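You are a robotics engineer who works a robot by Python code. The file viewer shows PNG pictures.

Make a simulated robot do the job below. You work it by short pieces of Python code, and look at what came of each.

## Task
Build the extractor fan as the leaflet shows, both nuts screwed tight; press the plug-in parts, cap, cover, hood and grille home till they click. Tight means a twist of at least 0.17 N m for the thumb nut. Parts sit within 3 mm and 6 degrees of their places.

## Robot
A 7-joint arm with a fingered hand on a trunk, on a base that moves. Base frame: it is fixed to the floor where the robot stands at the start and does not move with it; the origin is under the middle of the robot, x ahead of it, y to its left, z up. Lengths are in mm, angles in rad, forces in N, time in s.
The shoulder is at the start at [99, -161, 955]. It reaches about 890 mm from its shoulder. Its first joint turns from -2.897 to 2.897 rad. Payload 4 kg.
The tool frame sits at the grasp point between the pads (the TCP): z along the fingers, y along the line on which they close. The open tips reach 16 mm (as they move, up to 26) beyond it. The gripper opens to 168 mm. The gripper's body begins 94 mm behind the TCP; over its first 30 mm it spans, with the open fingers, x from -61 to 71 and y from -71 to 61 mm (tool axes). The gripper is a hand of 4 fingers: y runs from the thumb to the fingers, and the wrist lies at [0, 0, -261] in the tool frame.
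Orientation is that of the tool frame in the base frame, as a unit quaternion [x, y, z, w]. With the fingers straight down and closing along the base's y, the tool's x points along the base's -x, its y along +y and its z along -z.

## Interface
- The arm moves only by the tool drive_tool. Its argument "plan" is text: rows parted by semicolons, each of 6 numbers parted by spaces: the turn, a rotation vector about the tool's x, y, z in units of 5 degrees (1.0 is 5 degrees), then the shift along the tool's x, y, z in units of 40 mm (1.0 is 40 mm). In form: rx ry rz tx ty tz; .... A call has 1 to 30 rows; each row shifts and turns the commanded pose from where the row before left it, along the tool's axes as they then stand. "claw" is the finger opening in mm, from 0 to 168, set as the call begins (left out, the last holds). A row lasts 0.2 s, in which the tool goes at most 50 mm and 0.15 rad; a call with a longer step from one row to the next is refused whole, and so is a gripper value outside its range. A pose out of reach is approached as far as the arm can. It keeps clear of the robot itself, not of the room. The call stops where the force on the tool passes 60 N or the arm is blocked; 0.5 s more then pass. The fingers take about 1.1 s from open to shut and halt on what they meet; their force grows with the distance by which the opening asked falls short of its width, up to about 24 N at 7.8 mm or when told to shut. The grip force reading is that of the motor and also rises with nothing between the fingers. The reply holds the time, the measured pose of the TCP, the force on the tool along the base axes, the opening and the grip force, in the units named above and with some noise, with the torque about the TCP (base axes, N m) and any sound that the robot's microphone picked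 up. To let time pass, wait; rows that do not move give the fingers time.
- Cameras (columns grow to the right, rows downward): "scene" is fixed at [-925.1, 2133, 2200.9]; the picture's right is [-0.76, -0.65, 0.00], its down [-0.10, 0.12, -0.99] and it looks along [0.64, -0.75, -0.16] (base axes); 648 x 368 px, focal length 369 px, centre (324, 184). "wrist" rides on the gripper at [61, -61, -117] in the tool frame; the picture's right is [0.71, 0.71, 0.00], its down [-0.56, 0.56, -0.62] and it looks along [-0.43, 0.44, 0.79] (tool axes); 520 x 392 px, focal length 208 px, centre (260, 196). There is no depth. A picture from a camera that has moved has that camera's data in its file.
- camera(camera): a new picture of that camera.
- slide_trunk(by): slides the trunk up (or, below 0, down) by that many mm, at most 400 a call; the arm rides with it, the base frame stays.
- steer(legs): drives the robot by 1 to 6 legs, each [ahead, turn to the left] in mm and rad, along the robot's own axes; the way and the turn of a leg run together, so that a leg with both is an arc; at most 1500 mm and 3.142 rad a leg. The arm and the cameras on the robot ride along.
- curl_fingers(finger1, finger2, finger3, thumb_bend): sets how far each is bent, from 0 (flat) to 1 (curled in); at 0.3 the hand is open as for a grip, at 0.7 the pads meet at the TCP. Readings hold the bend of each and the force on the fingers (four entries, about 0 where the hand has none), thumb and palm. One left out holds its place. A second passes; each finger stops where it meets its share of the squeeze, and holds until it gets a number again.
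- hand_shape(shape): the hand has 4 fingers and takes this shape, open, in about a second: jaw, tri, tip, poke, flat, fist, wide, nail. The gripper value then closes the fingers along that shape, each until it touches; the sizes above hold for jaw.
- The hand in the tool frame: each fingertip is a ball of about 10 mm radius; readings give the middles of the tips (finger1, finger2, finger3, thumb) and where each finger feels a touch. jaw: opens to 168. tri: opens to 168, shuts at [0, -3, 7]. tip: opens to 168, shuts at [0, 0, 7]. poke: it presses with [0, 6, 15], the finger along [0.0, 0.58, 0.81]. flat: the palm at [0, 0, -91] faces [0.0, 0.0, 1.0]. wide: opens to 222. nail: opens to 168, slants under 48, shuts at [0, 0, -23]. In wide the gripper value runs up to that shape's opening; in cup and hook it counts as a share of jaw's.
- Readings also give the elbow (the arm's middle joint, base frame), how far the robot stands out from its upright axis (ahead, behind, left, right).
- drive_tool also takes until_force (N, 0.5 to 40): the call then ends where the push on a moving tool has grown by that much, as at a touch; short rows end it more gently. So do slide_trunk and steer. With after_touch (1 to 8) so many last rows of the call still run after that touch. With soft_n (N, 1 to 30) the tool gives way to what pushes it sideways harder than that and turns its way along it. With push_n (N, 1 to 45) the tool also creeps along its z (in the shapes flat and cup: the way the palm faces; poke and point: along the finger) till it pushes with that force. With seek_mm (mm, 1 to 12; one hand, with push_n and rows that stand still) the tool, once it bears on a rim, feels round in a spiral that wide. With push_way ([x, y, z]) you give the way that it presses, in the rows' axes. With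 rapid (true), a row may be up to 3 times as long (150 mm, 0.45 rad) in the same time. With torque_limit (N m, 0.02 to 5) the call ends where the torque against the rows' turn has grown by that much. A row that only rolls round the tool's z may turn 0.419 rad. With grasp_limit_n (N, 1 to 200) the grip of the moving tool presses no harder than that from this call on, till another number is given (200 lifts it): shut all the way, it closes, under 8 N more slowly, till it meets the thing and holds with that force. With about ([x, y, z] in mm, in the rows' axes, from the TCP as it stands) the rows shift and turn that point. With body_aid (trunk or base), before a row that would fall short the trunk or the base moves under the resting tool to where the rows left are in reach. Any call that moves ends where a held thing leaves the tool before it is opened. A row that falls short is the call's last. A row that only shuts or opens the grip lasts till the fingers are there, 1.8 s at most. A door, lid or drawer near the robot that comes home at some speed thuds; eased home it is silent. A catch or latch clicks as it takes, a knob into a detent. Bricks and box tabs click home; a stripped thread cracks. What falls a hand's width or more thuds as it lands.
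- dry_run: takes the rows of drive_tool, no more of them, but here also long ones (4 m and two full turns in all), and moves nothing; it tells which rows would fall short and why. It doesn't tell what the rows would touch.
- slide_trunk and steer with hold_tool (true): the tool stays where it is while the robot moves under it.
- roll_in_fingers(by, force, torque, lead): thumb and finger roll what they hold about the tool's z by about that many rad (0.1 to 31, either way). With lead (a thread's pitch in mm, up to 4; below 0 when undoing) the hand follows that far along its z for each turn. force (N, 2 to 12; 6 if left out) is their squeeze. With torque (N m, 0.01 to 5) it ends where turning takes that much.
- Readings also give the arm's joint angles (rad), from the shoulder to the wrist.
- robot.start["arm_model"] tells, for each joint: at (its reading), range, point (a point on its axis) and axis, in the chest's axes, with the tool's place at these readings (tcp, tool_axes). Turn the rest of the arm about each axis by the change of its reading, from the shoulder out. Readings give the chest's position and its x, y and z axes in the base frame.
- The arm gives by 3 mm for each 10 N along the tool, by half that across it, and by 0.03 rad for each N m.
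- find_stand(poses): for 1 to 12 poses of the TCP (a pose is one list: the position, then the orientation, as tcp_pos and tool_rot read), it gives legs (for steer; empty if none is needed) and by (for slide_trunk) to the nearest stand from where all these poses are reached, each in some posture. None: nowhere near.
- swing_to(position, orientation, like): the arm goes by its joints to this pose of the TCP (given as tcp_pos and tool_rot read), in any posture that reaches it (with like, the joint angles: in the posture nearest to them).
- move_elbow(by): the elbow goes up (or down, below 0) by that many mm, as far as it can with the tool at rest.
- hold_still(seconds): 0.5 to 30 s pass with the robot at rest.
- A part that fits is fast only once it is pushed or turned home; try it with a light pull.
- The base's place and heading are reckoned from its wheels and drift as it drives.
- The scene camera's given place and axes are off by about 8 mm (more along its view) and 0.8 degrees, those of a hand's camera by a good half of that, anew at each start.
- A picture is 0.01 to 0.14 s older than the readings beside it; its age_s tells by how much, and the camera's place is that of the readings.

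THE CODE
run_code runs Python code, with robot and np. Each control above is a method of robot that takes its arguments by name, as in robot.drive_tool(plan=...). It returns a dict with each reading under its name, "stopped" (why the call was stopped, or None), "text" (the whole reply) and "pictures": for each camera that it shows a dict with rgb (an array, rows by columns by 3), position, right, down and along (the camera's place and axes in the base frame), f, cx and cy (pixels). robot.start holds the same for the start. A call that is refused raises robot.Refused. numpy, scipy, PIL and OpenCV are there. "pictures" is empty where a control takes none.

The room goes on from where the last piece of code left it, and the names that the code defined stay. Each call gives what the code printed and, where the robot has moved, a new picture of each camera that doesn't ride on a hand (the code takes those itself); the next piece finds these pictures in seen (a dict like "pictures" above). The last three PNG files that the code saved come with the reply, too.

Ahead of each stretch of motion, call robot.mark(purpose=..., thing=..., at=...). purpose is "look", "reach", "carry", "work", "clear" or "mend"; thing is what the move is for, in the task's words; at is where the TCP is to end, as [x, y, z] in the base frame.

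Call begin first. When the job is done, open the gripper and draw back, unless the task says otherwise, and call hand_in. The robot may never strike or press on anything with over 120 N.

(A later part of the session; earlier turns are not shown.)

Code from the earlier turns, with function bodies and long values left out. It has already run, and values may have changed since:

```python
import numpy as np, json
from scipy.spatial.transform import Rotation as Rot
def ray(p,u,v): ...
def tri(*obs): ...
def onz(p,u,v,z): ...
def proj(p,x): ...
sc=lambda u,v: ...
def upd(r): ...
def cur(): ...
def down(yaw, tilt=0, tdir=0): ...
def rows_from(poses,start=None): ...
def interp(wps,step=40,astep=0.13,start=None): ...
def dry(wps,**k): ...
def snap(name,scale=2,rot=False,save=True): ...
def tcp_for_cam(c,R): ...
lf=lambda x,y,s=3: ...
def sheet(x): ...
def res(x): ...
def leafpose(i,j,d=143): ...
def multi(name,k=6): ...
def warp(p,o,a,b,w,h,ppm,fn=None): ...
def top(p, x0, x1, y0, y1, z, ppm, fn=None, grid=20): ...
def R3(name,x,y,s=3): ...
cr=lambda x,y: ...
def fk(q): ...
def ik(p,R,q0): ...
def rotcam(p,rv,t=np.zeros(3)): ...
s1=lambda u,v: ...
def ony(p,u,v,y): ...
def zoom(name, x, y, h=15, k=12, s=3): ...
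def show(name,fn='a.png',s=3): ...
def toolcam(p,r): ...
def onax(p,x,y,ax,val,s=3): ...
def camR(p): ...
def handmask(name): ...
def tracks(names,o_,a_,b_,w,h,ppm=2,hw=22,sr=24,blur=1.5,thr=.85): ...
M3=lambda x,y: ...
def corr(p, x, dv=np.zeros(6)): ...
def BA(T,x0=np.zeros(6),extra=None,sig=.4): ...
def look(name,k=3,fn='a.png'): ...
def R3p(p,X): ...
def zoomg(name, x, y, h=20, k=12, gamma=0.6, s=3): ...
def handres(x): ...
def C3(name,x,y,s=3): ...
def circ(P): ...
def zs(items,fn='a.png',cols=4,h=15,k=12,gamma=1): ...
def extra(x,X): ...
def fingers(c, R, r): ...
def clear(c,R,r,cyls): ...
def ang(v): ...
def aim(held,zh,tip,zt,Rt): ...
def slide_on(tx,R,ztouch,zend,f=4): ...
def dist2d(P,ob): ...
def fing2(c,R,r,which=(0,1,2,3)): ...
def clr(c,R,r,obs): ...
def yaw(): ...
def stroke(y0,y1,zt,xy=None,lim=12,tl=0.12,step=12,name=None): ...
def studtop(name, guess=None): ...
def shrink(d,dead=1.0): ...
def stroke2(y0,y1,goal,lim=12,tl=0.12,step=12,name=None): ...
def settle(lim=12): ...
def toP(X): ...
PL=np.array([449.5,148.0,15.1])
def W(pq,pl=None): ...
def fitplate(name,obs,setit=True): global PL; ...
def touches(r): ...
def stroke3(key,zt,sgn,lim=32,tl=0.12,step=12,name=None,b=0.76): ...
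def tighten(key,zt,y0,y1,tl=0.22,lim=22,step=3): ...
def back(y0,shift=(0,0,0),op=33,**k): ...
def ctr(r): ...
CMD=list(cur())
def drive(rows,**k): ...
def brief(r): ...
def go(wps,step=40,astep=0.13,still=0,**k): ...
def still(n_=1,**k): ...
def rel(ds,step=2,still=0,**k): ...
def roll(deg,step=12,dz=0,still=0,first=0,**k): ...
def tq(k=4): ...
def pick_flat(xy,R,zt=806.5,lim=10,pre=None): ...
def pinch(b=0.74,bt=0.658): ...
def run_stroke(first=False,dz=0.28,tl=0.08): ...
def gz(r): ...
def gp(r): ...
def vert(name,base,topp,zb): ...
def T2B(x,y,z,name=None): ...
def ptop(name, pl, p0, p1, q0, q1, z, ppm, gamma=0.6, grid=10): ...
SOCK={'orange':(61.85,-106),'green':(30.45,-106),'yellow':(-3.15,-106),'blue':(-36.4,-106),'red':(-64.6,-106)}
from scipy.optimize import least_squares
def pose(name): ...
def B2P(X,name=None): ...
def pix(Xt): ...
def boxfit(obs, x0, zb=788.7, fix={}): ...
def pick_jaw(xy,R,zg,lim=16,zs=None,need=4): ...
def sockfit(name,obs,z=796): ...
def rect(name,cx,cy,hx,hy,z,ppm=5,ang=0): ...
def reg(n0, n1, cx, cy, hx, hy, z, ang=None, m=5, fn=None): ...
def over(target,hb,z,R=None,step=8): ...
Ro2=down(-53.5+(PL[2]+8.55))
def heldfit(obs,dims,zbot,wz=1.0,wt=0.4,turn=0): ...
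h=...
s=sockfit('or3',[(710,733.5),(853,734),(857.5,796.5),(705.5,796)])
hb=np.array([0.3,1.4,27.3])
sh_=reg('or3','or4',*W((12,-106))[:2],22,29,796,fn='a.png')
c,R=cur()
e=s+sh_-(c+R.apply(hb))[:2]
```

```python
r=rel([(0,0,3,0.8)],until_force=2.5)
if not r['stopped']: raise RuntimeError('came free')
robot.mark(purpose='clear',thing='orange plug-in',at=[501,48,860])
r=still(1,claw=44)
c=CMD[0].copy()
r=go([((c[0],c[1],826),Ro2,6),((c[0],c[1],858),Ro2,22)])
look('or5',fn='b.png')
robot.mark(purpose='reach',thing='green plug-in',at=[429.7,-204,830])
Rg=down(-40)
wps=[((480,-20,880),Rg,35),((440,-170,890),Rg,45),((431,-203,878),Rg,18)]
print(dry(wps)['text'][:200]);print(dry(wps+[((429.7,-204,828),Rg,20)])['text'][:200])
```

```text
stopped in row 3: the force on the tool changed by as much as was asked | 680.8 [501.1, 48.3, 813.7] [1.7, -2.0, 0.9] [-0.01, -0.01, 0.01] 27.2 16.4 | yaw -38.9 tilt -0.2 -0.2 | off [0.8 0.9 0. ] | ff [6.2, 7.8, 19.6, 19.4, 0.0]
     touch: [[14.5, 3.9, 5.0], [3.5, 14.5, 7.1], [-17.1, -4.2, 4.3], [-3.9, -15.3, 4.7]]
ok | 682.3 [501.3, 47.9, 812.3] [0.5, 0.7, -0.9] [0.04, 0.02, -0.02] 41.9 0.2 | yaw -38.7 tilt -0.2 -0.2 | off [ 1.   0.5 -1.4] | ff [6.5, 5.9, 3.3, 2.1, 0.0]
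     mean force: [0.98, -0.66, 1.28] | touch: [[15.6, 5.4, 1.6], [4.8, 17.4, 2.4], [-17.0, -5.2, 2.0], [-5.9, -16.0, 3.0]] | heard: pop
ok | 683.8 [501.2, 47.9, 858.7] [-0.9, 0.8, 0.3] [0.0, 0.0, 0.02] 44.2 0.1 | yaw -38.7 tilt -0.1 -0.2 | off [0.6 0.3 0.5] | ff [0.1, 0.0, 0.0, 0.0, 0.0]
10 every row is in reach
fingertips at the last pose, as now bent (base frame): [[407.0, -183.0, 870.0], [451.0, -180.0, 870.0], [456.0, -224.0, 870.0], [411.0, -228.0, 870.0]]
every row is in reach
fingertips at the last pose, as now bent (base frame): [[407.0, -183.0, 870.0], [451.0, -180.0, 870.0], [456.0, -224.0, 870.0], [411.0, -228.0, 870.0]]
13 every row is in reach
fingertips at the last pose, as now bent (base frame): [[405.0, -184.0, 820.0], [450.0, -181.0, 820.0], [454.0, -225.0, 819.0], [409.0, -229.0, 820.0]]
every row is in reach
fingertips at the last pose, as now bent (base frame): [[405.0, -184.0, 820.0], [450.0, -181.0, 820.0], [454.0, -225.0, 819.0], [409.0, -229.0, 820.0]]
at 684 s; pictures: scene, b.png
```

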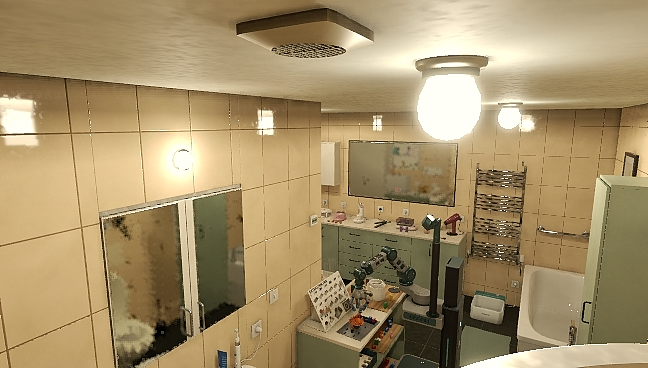

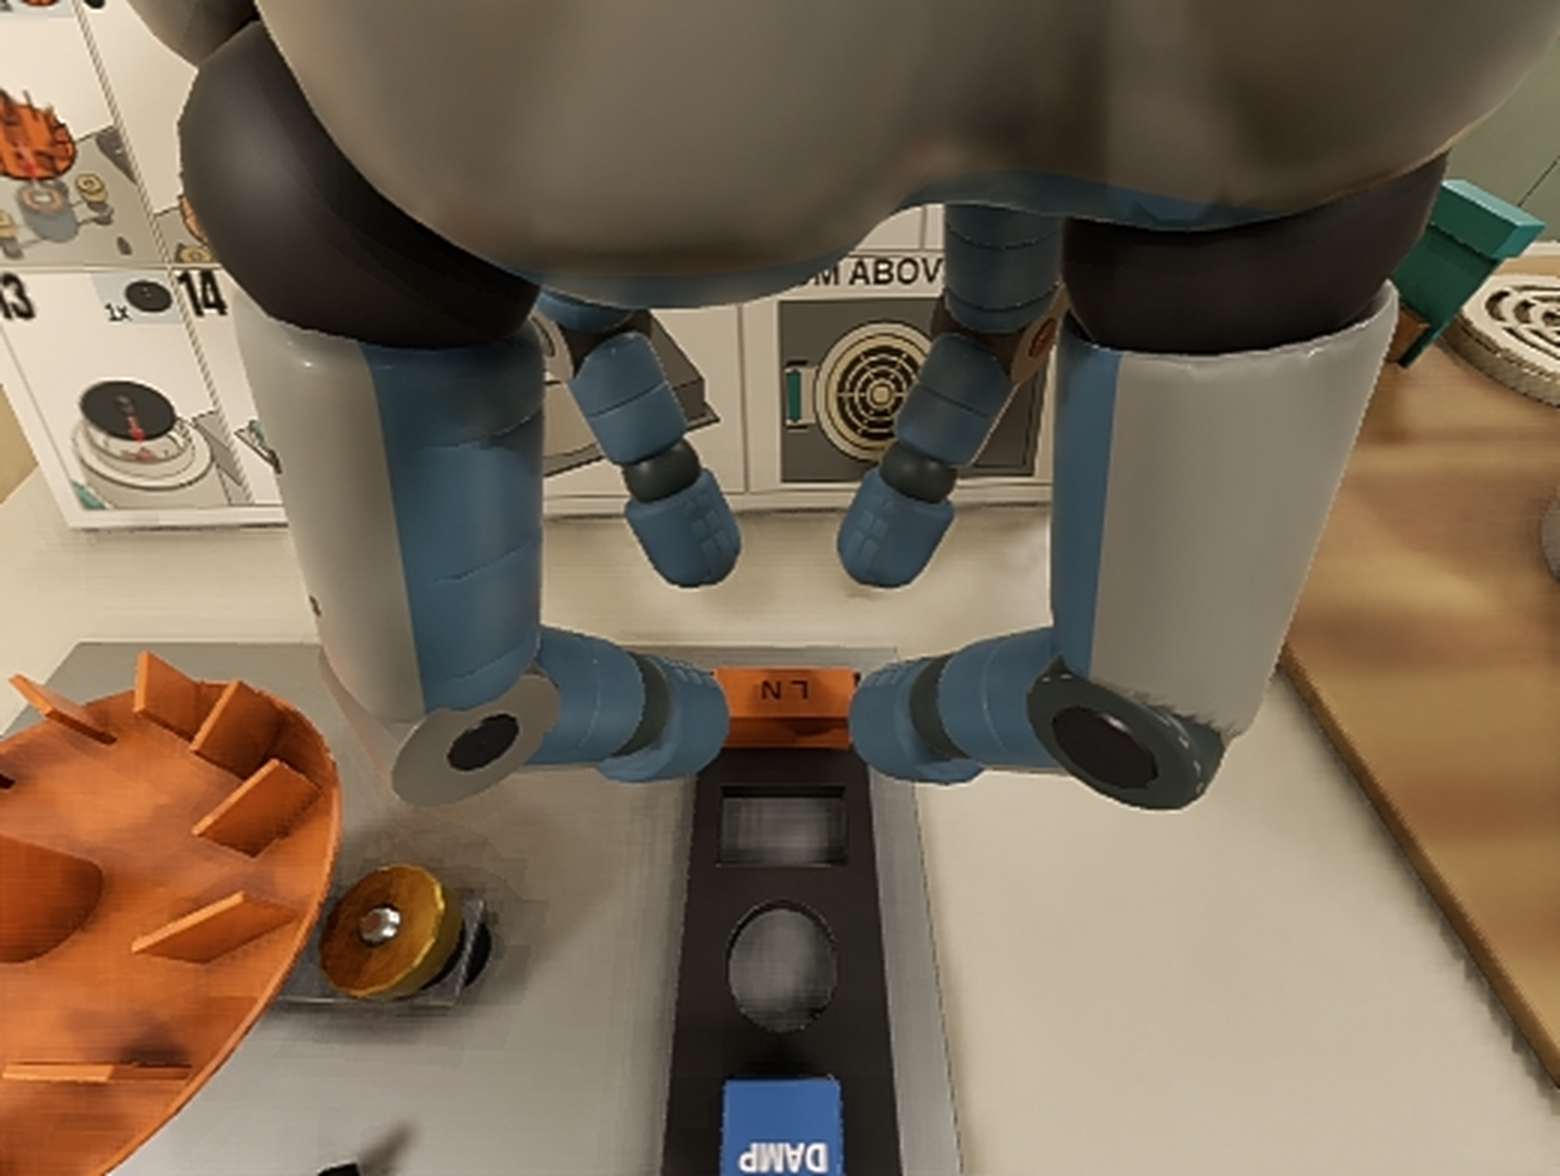

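```python
zs([('or5',785,730)],'a.png',1,30,14,0.6)
B=T2B(785,747.5,796,'or5');print(B)
for z in (812,814,816,818,820,822): print(z,T2B(785,717,z,'or5').round(1),T2B(785,668.5,z,'or5').round(1))
```

```text
[494.01000626  47.21620035 796.        ]
812 [496.3  47.6 812. ] [512.   49.4 812. ]
814 [495.3  47.5 814. ] [510.8  49.3 814. ]
816 [494.3  47.4 816. ] [509.6  49.1 816. ]
818 [493.4  47.3 818. ] [508.5  49.  818. ]
820 [492.4  47.2 820. ] [507.3  48.9 820. ]
822 [491.4  47.1 822. ] [506.1  48.8 822. ]
at 684 s; pictures: a.png
```

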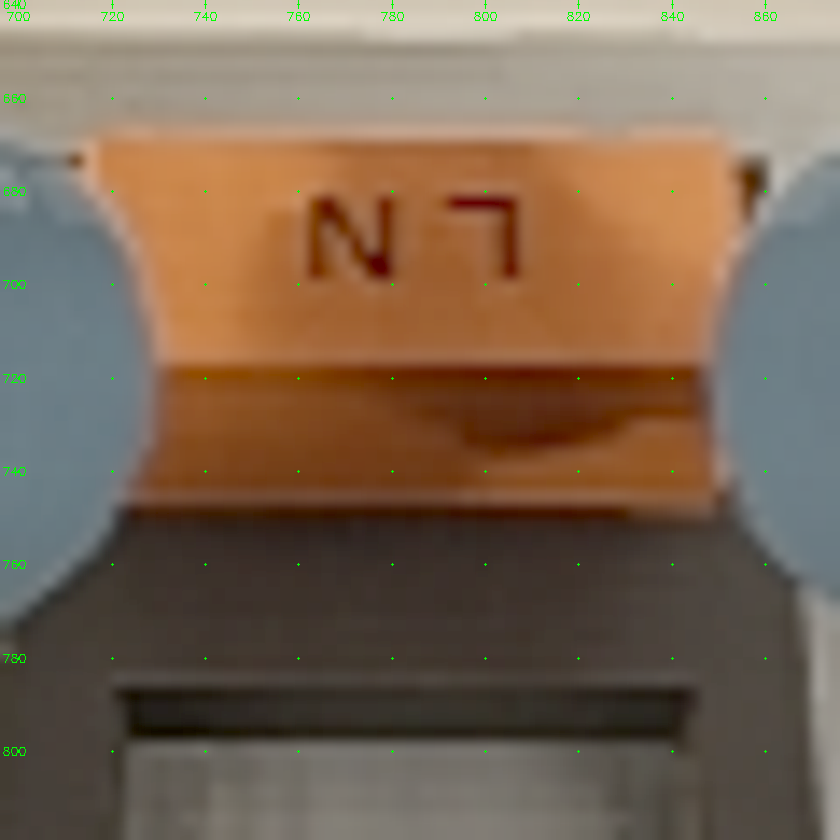

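```python
robot.mark(purpose='mend',thing='orange plug-in',at=[502,48.3,832])
c,R=cur();d=np.array([501.9,48.2])-c[:2]
r=rel([(d[0],d[1],-8,4),(0,0,-6,2)],claw=2,still=1);print(r['fingertips'])
r=rel([(0,0,-18,1.5)],until_force=11)
```

```text
ok | 685.7 [501.8, 48.4, 844.7] [-0.2, -0.3, -0.2] [0.01, 0.0, 0.06] 0.0 8.3 | yaw -38.7 tilt -0.1 -0.2 | off [0.5 0.5 0.5] | ff [0.0, 0.1, 0.0, 0.0, 0.0]
[[11.9, 0.3, 8.8], [0.3, 11.8, 7.6], [-12.2, 0.1, 9.1], [1.0, -8.9, 9.4]]
stopped in row 11: the force on the tool changed by as much as was asked | 688.5 [502.9, 48.5, 835.6] [0.3, 0.4, 0.7] [-0.01, -0.05, 0.05] 0.0 15.5 | yaw -38.7 tilt -0.1 -0.2 | off [1.6 0.6 1.9] | ff [0.0, 0.0, 0.1, 0.0, 0.0]
     heard: snap
at 688 s; pictures: scene
```

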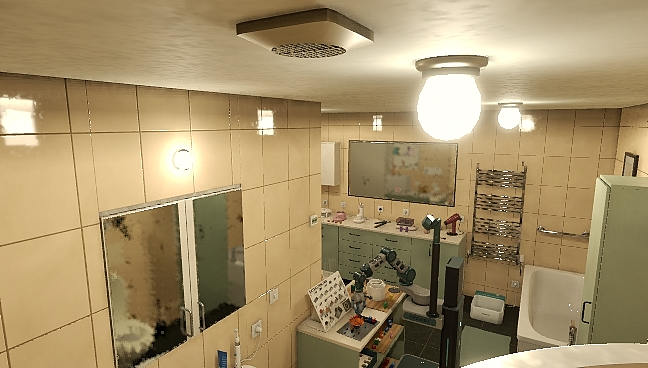

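```python
Rg=down(5)
robot.mark(purpose='reach',thing='green plug-in',at=[429.7,-204,830])
c=CMD[0].copy()
wps=[((c[0],c[1],852),Ro2,10),((480,-20,880),down(-28),32),((440,-170,890),down(0),45),((433,-200,880),Rg,16)]
t=dry(wps+[((429.7,-204,828),Rg,20)])['text'];
if not t.startswith('every'): raise RuntimeError(t)
r=go(wps,claw=43,still=1)
r=upd(robot.curl_fingers(finger1=0.55,finger3=0.45,finger2=0.592,thumb_bend=0.588));print(r['fingertips'],r['bend'])
look('gr1')
```

```text
15 every row is in reach
fingertips at the last pose, as now bent (base frame): [[418.0, -205.0, 819.0], [428.0, -195.0, 819.0], [440.0, -203.0, 818.0], [430.0, -212.0, 819.0]]
ok | 691.3 [433.9, -199.8, 879.4] [0.0, 0.0, -0.1] [-0.03, -0.02, 0.01] 42.5 0.1 | yaw 4.9 tilt 0.2 0.2 | off [ 0.6  0.1 -0.4] | ff [0.0, 0.0, 0.0, 0.0, 0.0]
[[40.8, -0.2, 7.1], [0.0, 32.9, 6.5], [-52.3, -0.5, 8.1], [0.0, -34.9, 6.5]] [0.55, 0.59, 0.49, 0.58]
at 692 s; pictures: scene, a.png
```

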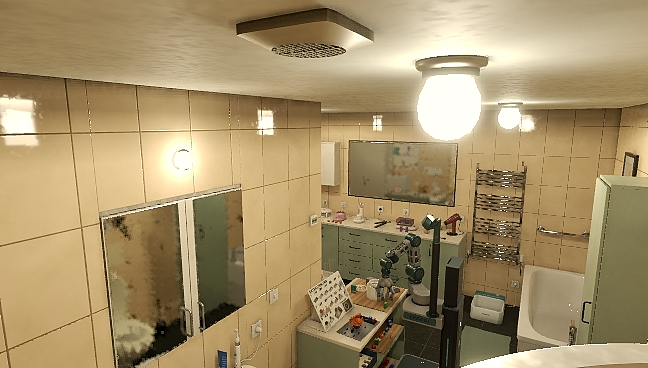

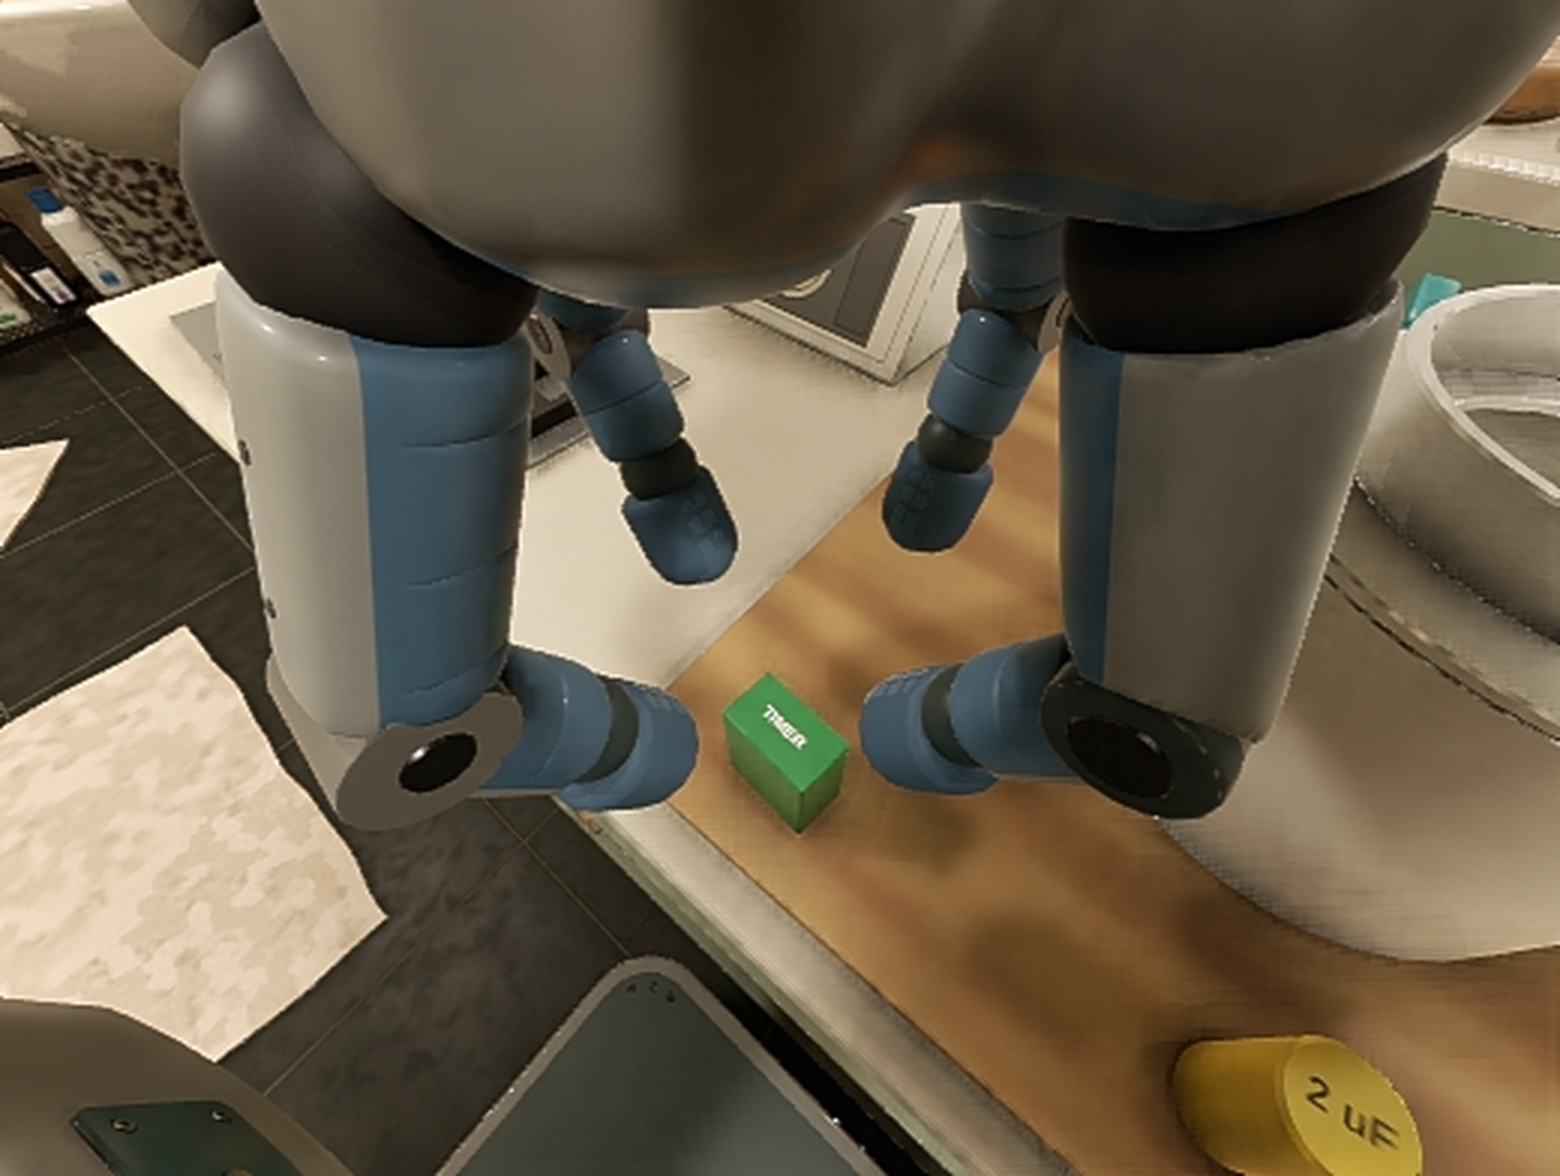

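```python
zs([('gr1',787,752)],'a.png',1,32,14,0.7)
```

```text
at 692 s; pictures: a.png
```

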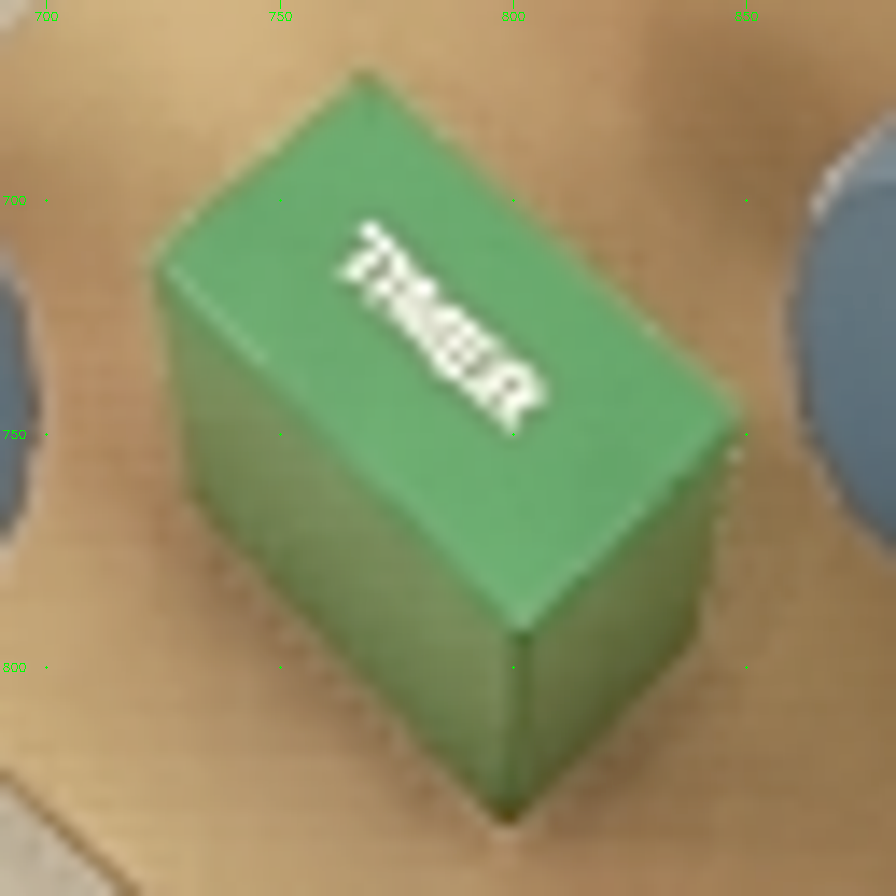

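```python
n_='gr1'
GB=boxfit([(n_,(-1,-1,1),(801.5,792)),(n_,(1,1,1),(768.5,671)),(n_,(-1,1,1),(721.5,713.5)),(n_,(1,-1,1),(850,747)),(n_,(-1,-1,0),(799,835)),(n_,(-1,1,0),(731,764)),(n_,(1,-1,0),(839.5,795))],[429,-204,5,19,32,40])
if abs(GB[0]-429.7)>4 or abs(GB[1]+204)>4: raise RuntimeError('differs')
Rg=down(GB[2]);zg=788.7+GB[5]-8+6.5;gc=GB[:2]-0.4*(cur()[0]-CMD[0])[:2]
r=go([((*gc,zg+26),Rg,14)])
r=go([((*gc,zg+12),Rg,7),((*gc,zg),Rg,5)],until_force=3)
if r['stopped']: raise RuntimeError('touch')
look('gr2',fn=None);zs([('gr2',788,640)],'a.png',1,45,10,0.7)
c,R=cur();print(R.inv().apply(np.r_[GB[:2],c[2]]-c),r['fingertips'])
```

```text
{'cx': np.float64(429.16), 'cy': np.float64(-204.52), 'yaw': np.float64(4.34), 'w': np.float64(19.1), 'l': np.float64(33.19), 'h': np.float64(39.5)} res [ 0.3  0.7  0.3  1.4  0.  -1.4 -0.6 -0.9  0.1  0.7 -0.2 -0.   0.1 -0.5]
ok | 693.4 [429.1, -205.3, 854.1] [-0.2, 0.2, 0.2] [0.01, 0.02, 0.01] 38.8 0.0 | yaw 4.4 tilt 0.1 0.3 | off [ 0.2 -0.6  1. ] | ff [0.0, 0.0, 0.1, 0.1, 0.1]
ok | 694.9 [429.1, -203.7, 826.6] [0.8, -0.1, -0.1] [0.0, -0.02, -0.01] 38.8 0.2 | yaw 4.4 tilt 0.1 0.2 | off [ 0.2  0.6 -0.1] | ff [0.0, 0.0, 0.0, 0.0, 0.1]
[ 0.00704338 -0.81715361 -0.00173024] [[40.8, -0.2, 7.1], [0.0, 32.9, 6.5], [-62.6, 0.6, 6.6], [0.0, -34.9, 6.5]]
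at 695 s; pictures: scene, a.png
```

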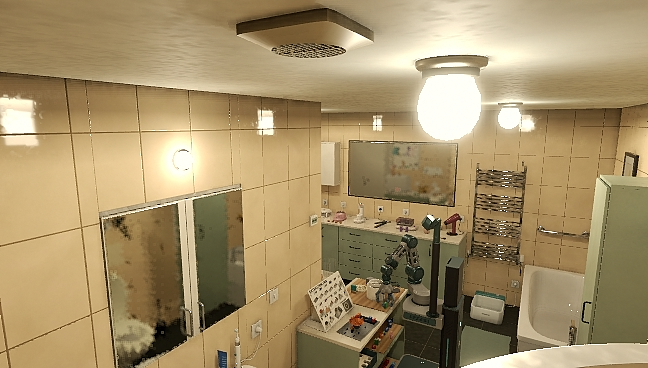

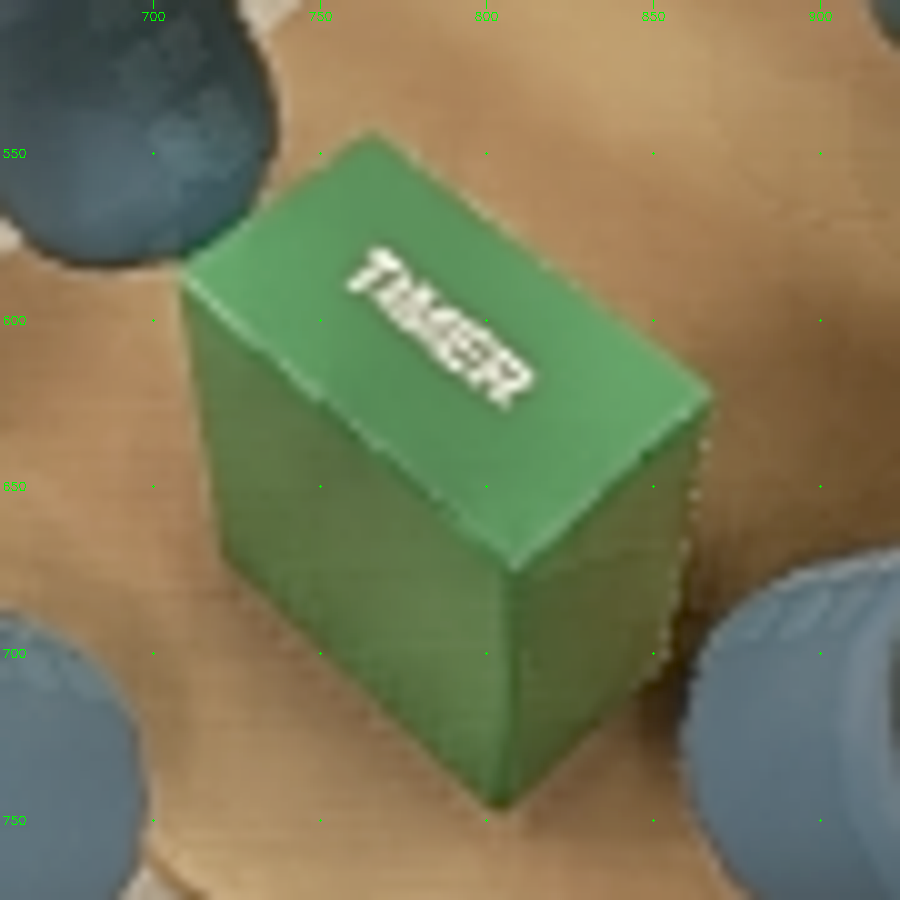

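```python
r=upd(robot.curl_fingers(finger2=0.74,thumb_bend=0.645));brief(r);print(r['fingertips'],r['bend'])
r=still(3);print(r['fingertips'],r['bend'])
look('gr3',fn=None);zs([('gr3',788,640)],'a.png',1,45,10,0.7)
```

```text
ok | 696.2 [429.9, -204.9, 827.3] [-0.5, -0.1, 2.6] [0.06, -0.02, -0.01] 31.5 3.8 | yaw 4.4 tilt 0.2 0.2 | off [ 1.  -0.6  0.6] | ff [0.0, 4.4, 0.1, 4.2, 0.0]
     mean force: [-0.11, 0.18, 0.47] | touch: [-, [0.9, 19.0, 10.4], -, [0.0, -15.3, 6.7]]
[[40.8, -0.2, 7.1], [0.1, 26.5, 10.4], [-62.6, 0.6, 6.6], [0.1, -22.4, 7.6]] [0.55, 0.61, 0.45, 0.64]
ok | 696.9 [429.9, -204.6, 827.3] [0.2, 0.6, 2.5] [0.1, 0.01, 0.01] 31.1 4.8 | yaw 4.4 tilt 0.2 0.2 | off [ 1.  -0.3  0.6] | ff [0.1, 5.4, 0.0, 5.1, 0.0]
     mean force: [0.09, 0.17, 2.98] | touch: [-, [0.1, 19.1, 10.2], -, [-0.1, -13.9, 7.5]]
[[40.8, -0.2, 7.1], [0.1, 26.5, 10.4], [-62.6, 0.6, 6.6], [-0.2, -20.9, 5.2]] [0.55, 0.61, 0.45, 0.64]
at 697 s; pictures: scene, a.png
```

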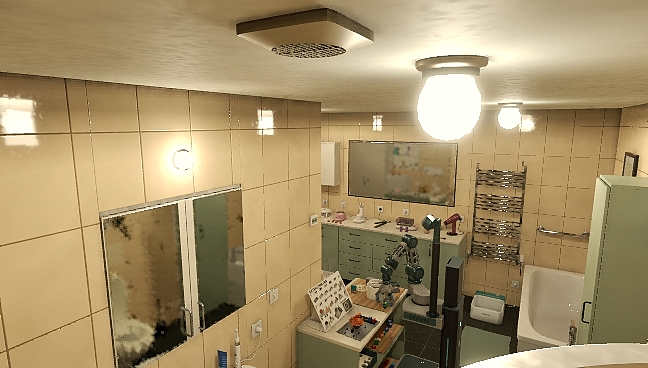

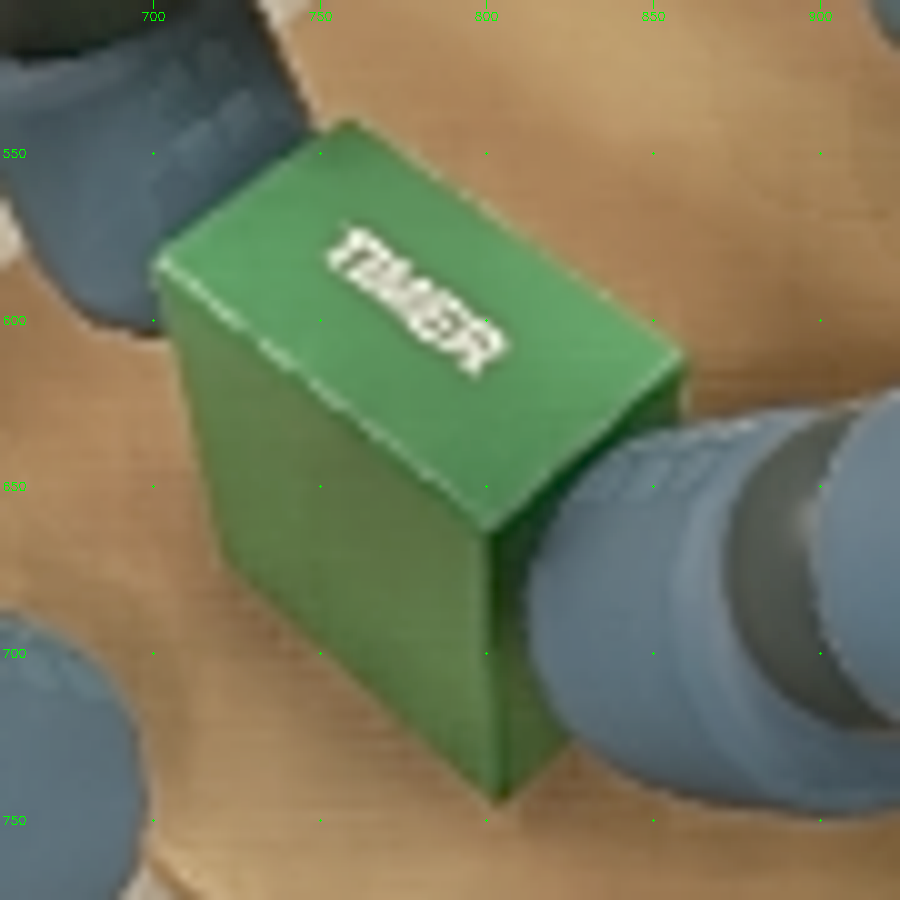

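```python
S=W(SOCK['green'])[:2]+[0,1.5];Rq=down(PL[2],5,PL[2]+90)
robot.mark(purpose='carry',thing='green plug-in',at=[*S.round(1),824])
c=CMD[0].copy()
wps=[((c[0],c[1],840),Rg,6),((c[0]+3,c[1]+15,875),Rg,20),((465,-20,885),Rq,40),((S[0]+3,S[1]+20,872),Rq,30)]
print(dry(wps)['text'][:30])
r=go(wps,still=1)
look('gr4');zs([('gr4',788,640)],'b.png',1,45,10,0.7)
```

```text
13 every row is in reach
fingertips at the last pose, as now bent (base frame): [[433.0, 62.0, 863.0], [470.0, 93.0, 862.0], [535.0, 73.0, 863.0], [476.0, 45.0, 862.0]]
every row is in reach
fingerti
ok | 700.1 [473.2, 65.1, 871.7] [0.4, 0.0, -0.6] [0.04, 0.02, 0.0] 30.9 4.9 | yaw 6.4 tilt 4.7 0.5 | off [-0.8  0.2 -0.2] | ff [0.0, 4.8, 0.0, 4.7, 0.1]
     touch: [-, [-0.6, 19.9, 9.5], -, [0.2, -13.9, 7.0]]
at 700 s; pictures: scene, a.png, b.png
```

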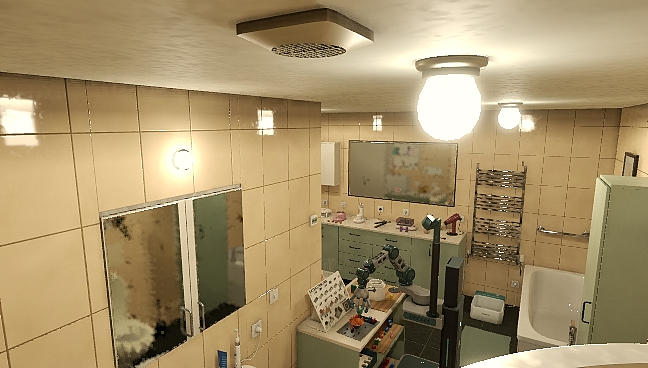

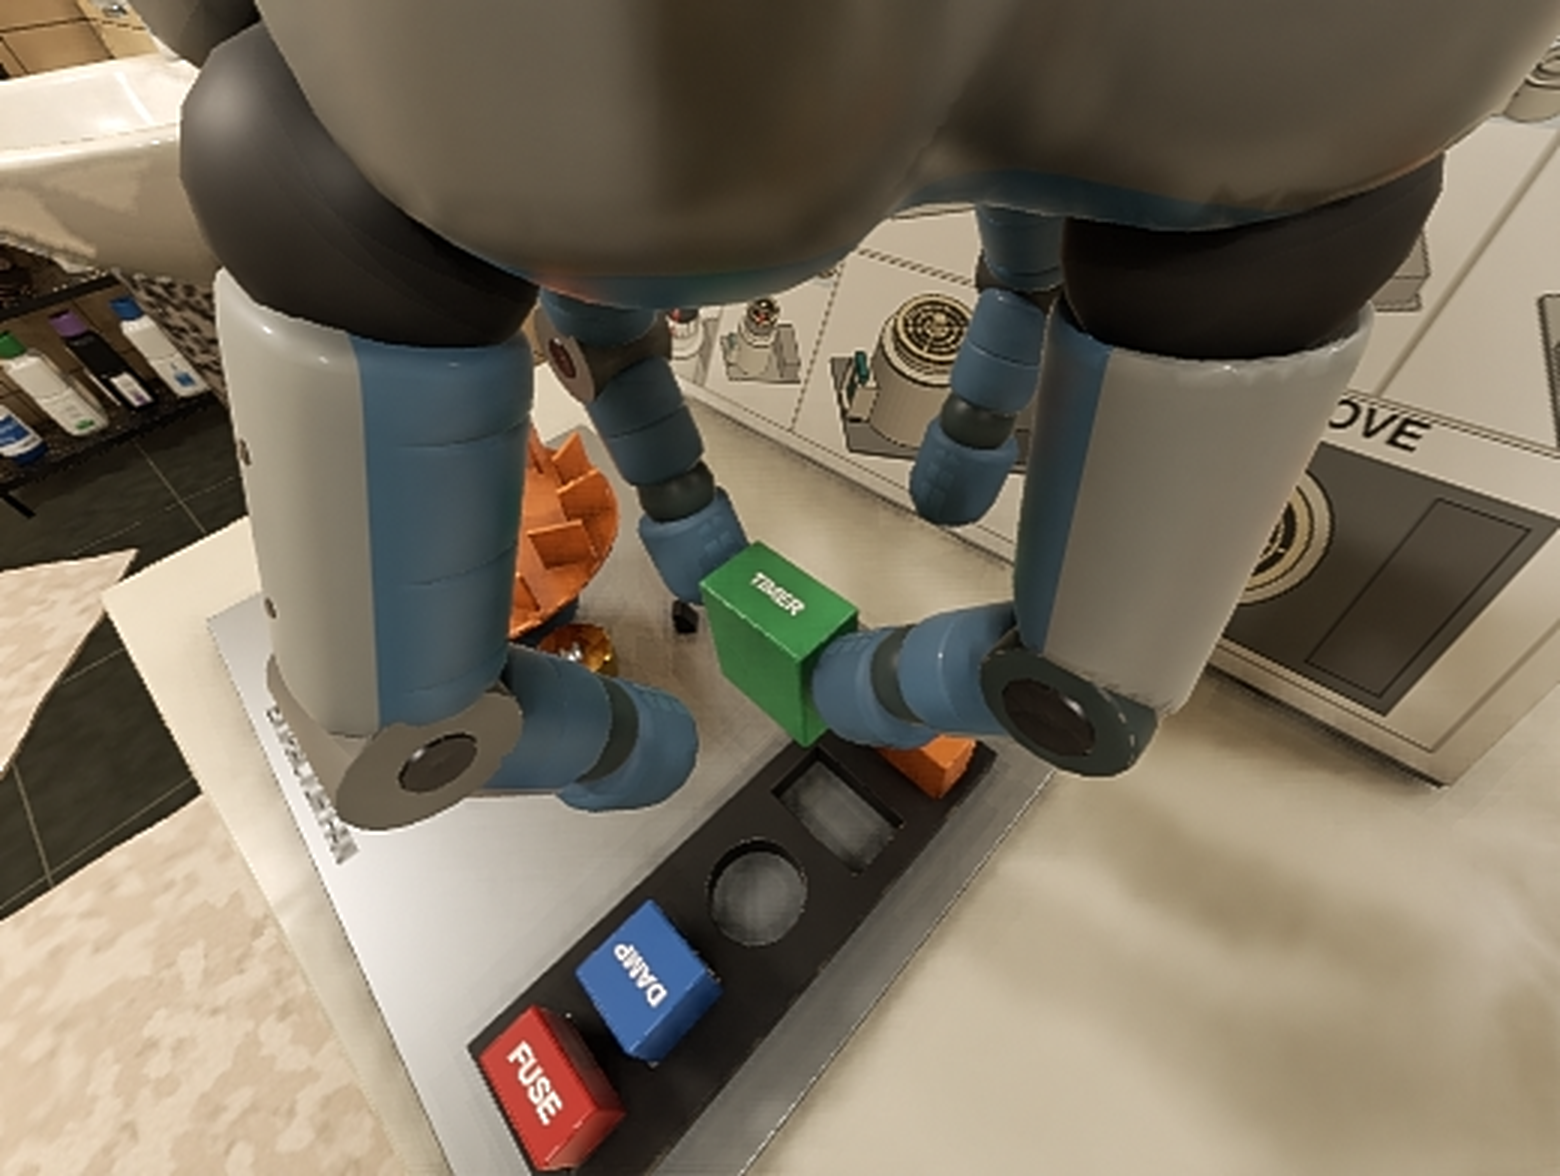

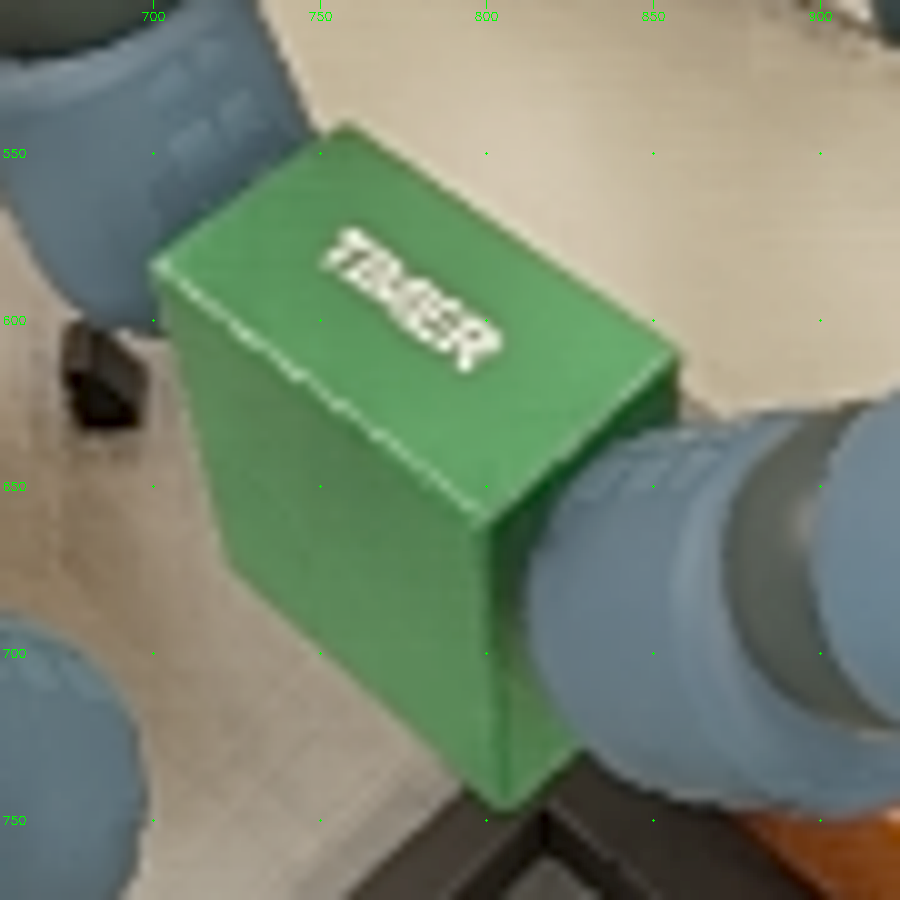

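```python
h0=heldfit([((1,-1,1),(808,676)),((1,1,1),(708,587)),((-1,1,1),(765.5,542.5)),((-1,-1,1),(868.5,622)),((1,-1,0),(804.5,748.5)),((1,1,0),(720.5,671))],(19.1,33.2,39.5),38,wz=2,wt=0.05)
h=heldfit([((1,-1,1),(799.5,661.5)),((1,1,1),(699,582)),((-1,1,1),(758,540)),((-1,-1,1),(858.5,610.5)),((1,-1,0),(805.5,748.5)),((1,1,0),(723,675))],(19.1,33.2,39.5),38.5,wz=1,wt=0.05)
zs([('gr4',838,810)],'a.png',1,32,14,0.5)
```

```text
held bottom [-0.12  0.3  38.49] turn 0.12 tilt [-0.09 -0.84] res [ 0.9 -0.2 -1.7 -0.7  0.1  0.  -0.   0.4  0.3  1.1  0.4 -0.9  1.  -0.
 -0. ]
held bottom [ 0.06 -0.29 38.52] turn 0.2 tilt [ 5.4  -0.13] res [-0.6  0.2  0.5  0.4  0.1  0.3  0.3 -0.7  0.3  0.3 -0.7 -0.5  0.   0.3
 -0. ]
at 700 s; pictures: a.png
```

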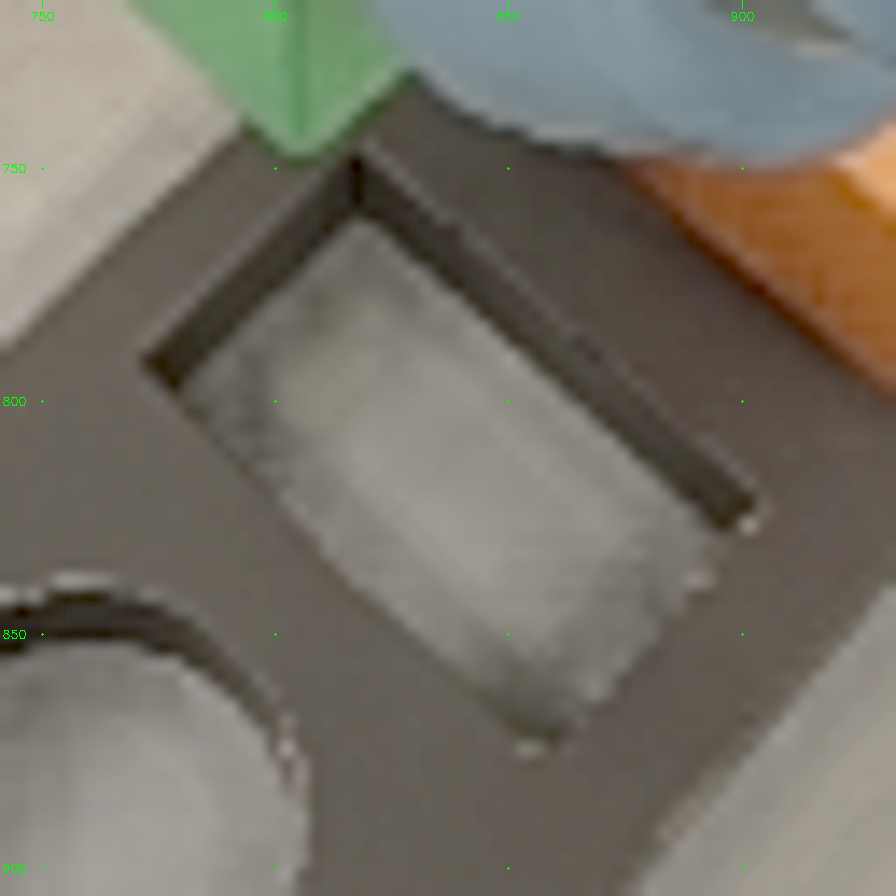

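```python
s=sockfit('gr4',[(817.5,744),(906,822),(858,877),(769.5,791)])
Rt=down(PL[2])*Rot.from_euler('zxy',[0.1,5.4,0.3],degrees=True).inv()
hb=np.array([0.1,-0.4,38.3]);zt=796-Rt.apply(hb)[2];print('touch z',zt)
r=over(s,hb,zt+5,Rt,step=9)
look('gr5',fn=None);sh_=reg('gr4','gr5',*W((0,-122))[:2],20,13,796,fn='b.png')
c,R=cur();e=s+sh_-(c+R.apply(hb))[:2];print('left',e.round(2))
zs([('gr5',788,720)],'a.png',1,50,10,0.6)
```

```text
socket [471.4  45.1] sides [np.float64(36.0), np.float64(21.5), np.float64(35.8), np.float64(21.7)] yaw [6.2 6.4 6.6 6.9]
touch z 834.1676651653449
move [ -1.57 -23.06]
ok | 701.8 [472.6, 41.5, 839.6] [0.2, -0.3, -1.3] [-0.03, 0.01, -0.02] 30.9 5.1 | yaw 6.5 tilt 5.2 0.1 | off [ 0.1 -0.2  0.3] | ff [0.1, 4.9, 0.1, 4.7, 0.0]
     touch: [-, [0.1, 20.0, 9.2], -, [0.2, -13.9, 6.6]]
reg shift [-2.67 -1.3 ] score 0.53
left [-3.78 -0.74]
at 702 s; pictures: scene, b.png, a.png
```

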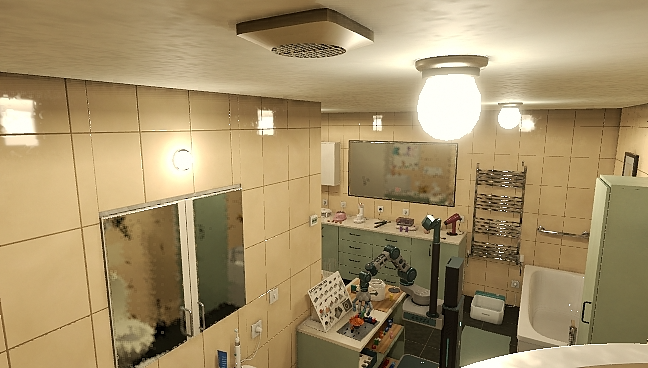

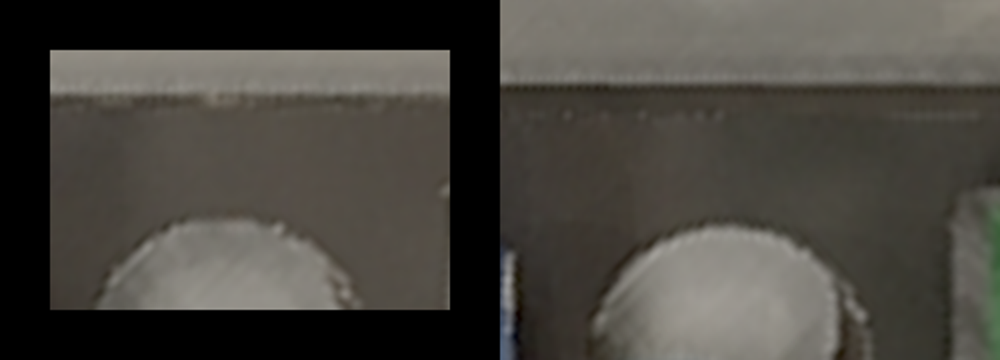

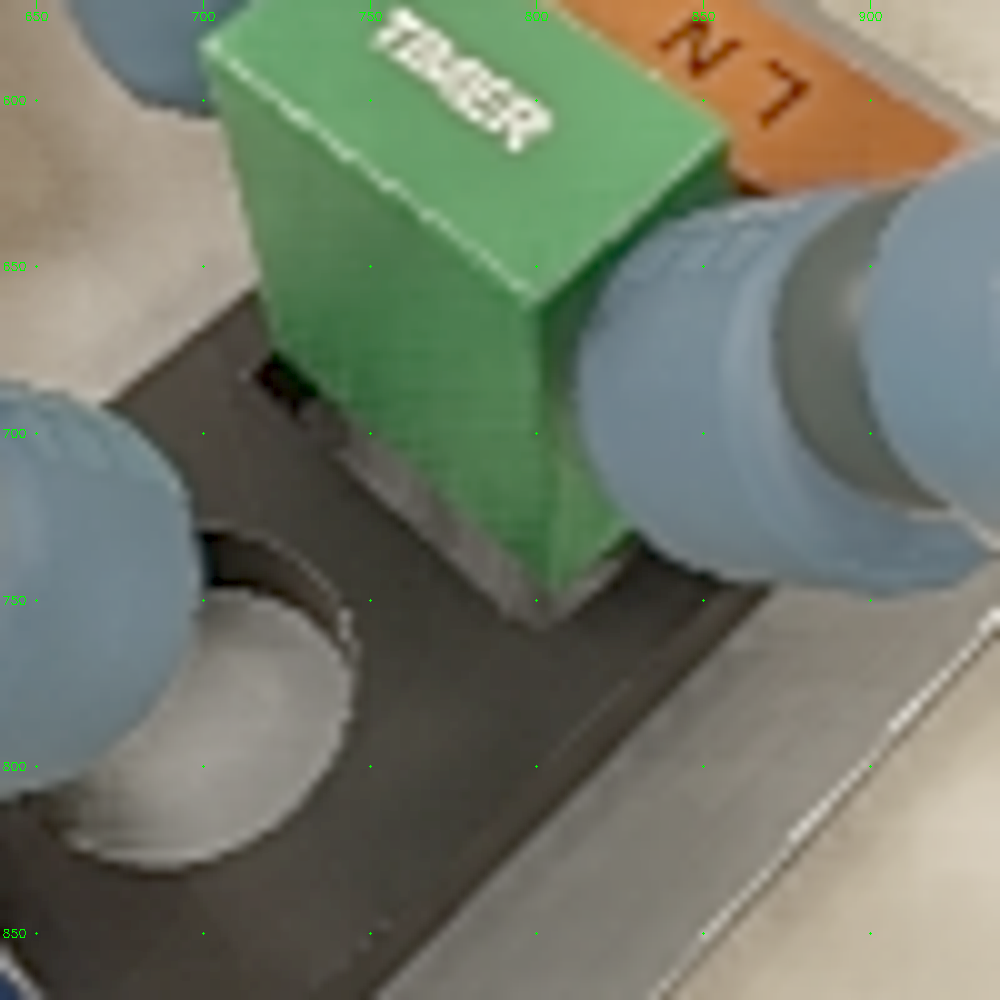

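```python
A,B=T2B(801.5,760,796)[:2],T2B(712,682,796)[:2];ep=np.array([np.cos(np.radians(6.4)),np.sin(np.radians(6.4))])
sc=(A+B)/2+10.8*ep;c,R=cur();e=sc-(c+R.apply(hb))[:2];print(sc,np.linalg.norm(A-B),e, s+[0.1,0.7]-(c+R.apply(hb))[:2])
```

```text
[471.89912648  46.52522337] 35.90103039932518 [-0.60595172  1.98416245] [-1.0067024   1.25514181]
at 702 s; pictures: none, as the robot has not moved
```

```python
r=upd(robot.curl_fingers(finger1=0.59));print(r['fingertips'],r['finger forces'])
robot.mark(purpose='work',thing='green plug-in',at=[471.9,43.1,824])
r=rel([(-0.7,1.6,-2.5,1.5),(0,0,-16,1.5)],until_force=6.5)
look('gr6',fn=None);zs([('gr6',788,660)],'a.png',1,50,10,0.6)
```

```text
[[32.6, -0.3, 6.5], [0.6, 26.3, 10.1], [-62.6, 0.6, 6.6], [0.0, -22.8, 6.6]] [0.1, 3.6, 0.0, 0.1, 3.6, 0.1]
stopped in row 10: the force on the tool changed by as much as was asked | 705.4 [471.3, 42.5, 831.2] [0.1, -3.3, 3.4] [0.0, 0.0, -0.02] 25.8 5.6 | yaw 6.3 tilt 5.2 0.1 | off [-0.5 -0.8  0. ] | ff [0.0, 4.6, 0.1, 6.5, 0.1]
     touch: [-, [0.7, 17.8, 10.4], -, [-0.6, -17.5, 7.6]]
at 705 s; pictures: scene, a.png
```

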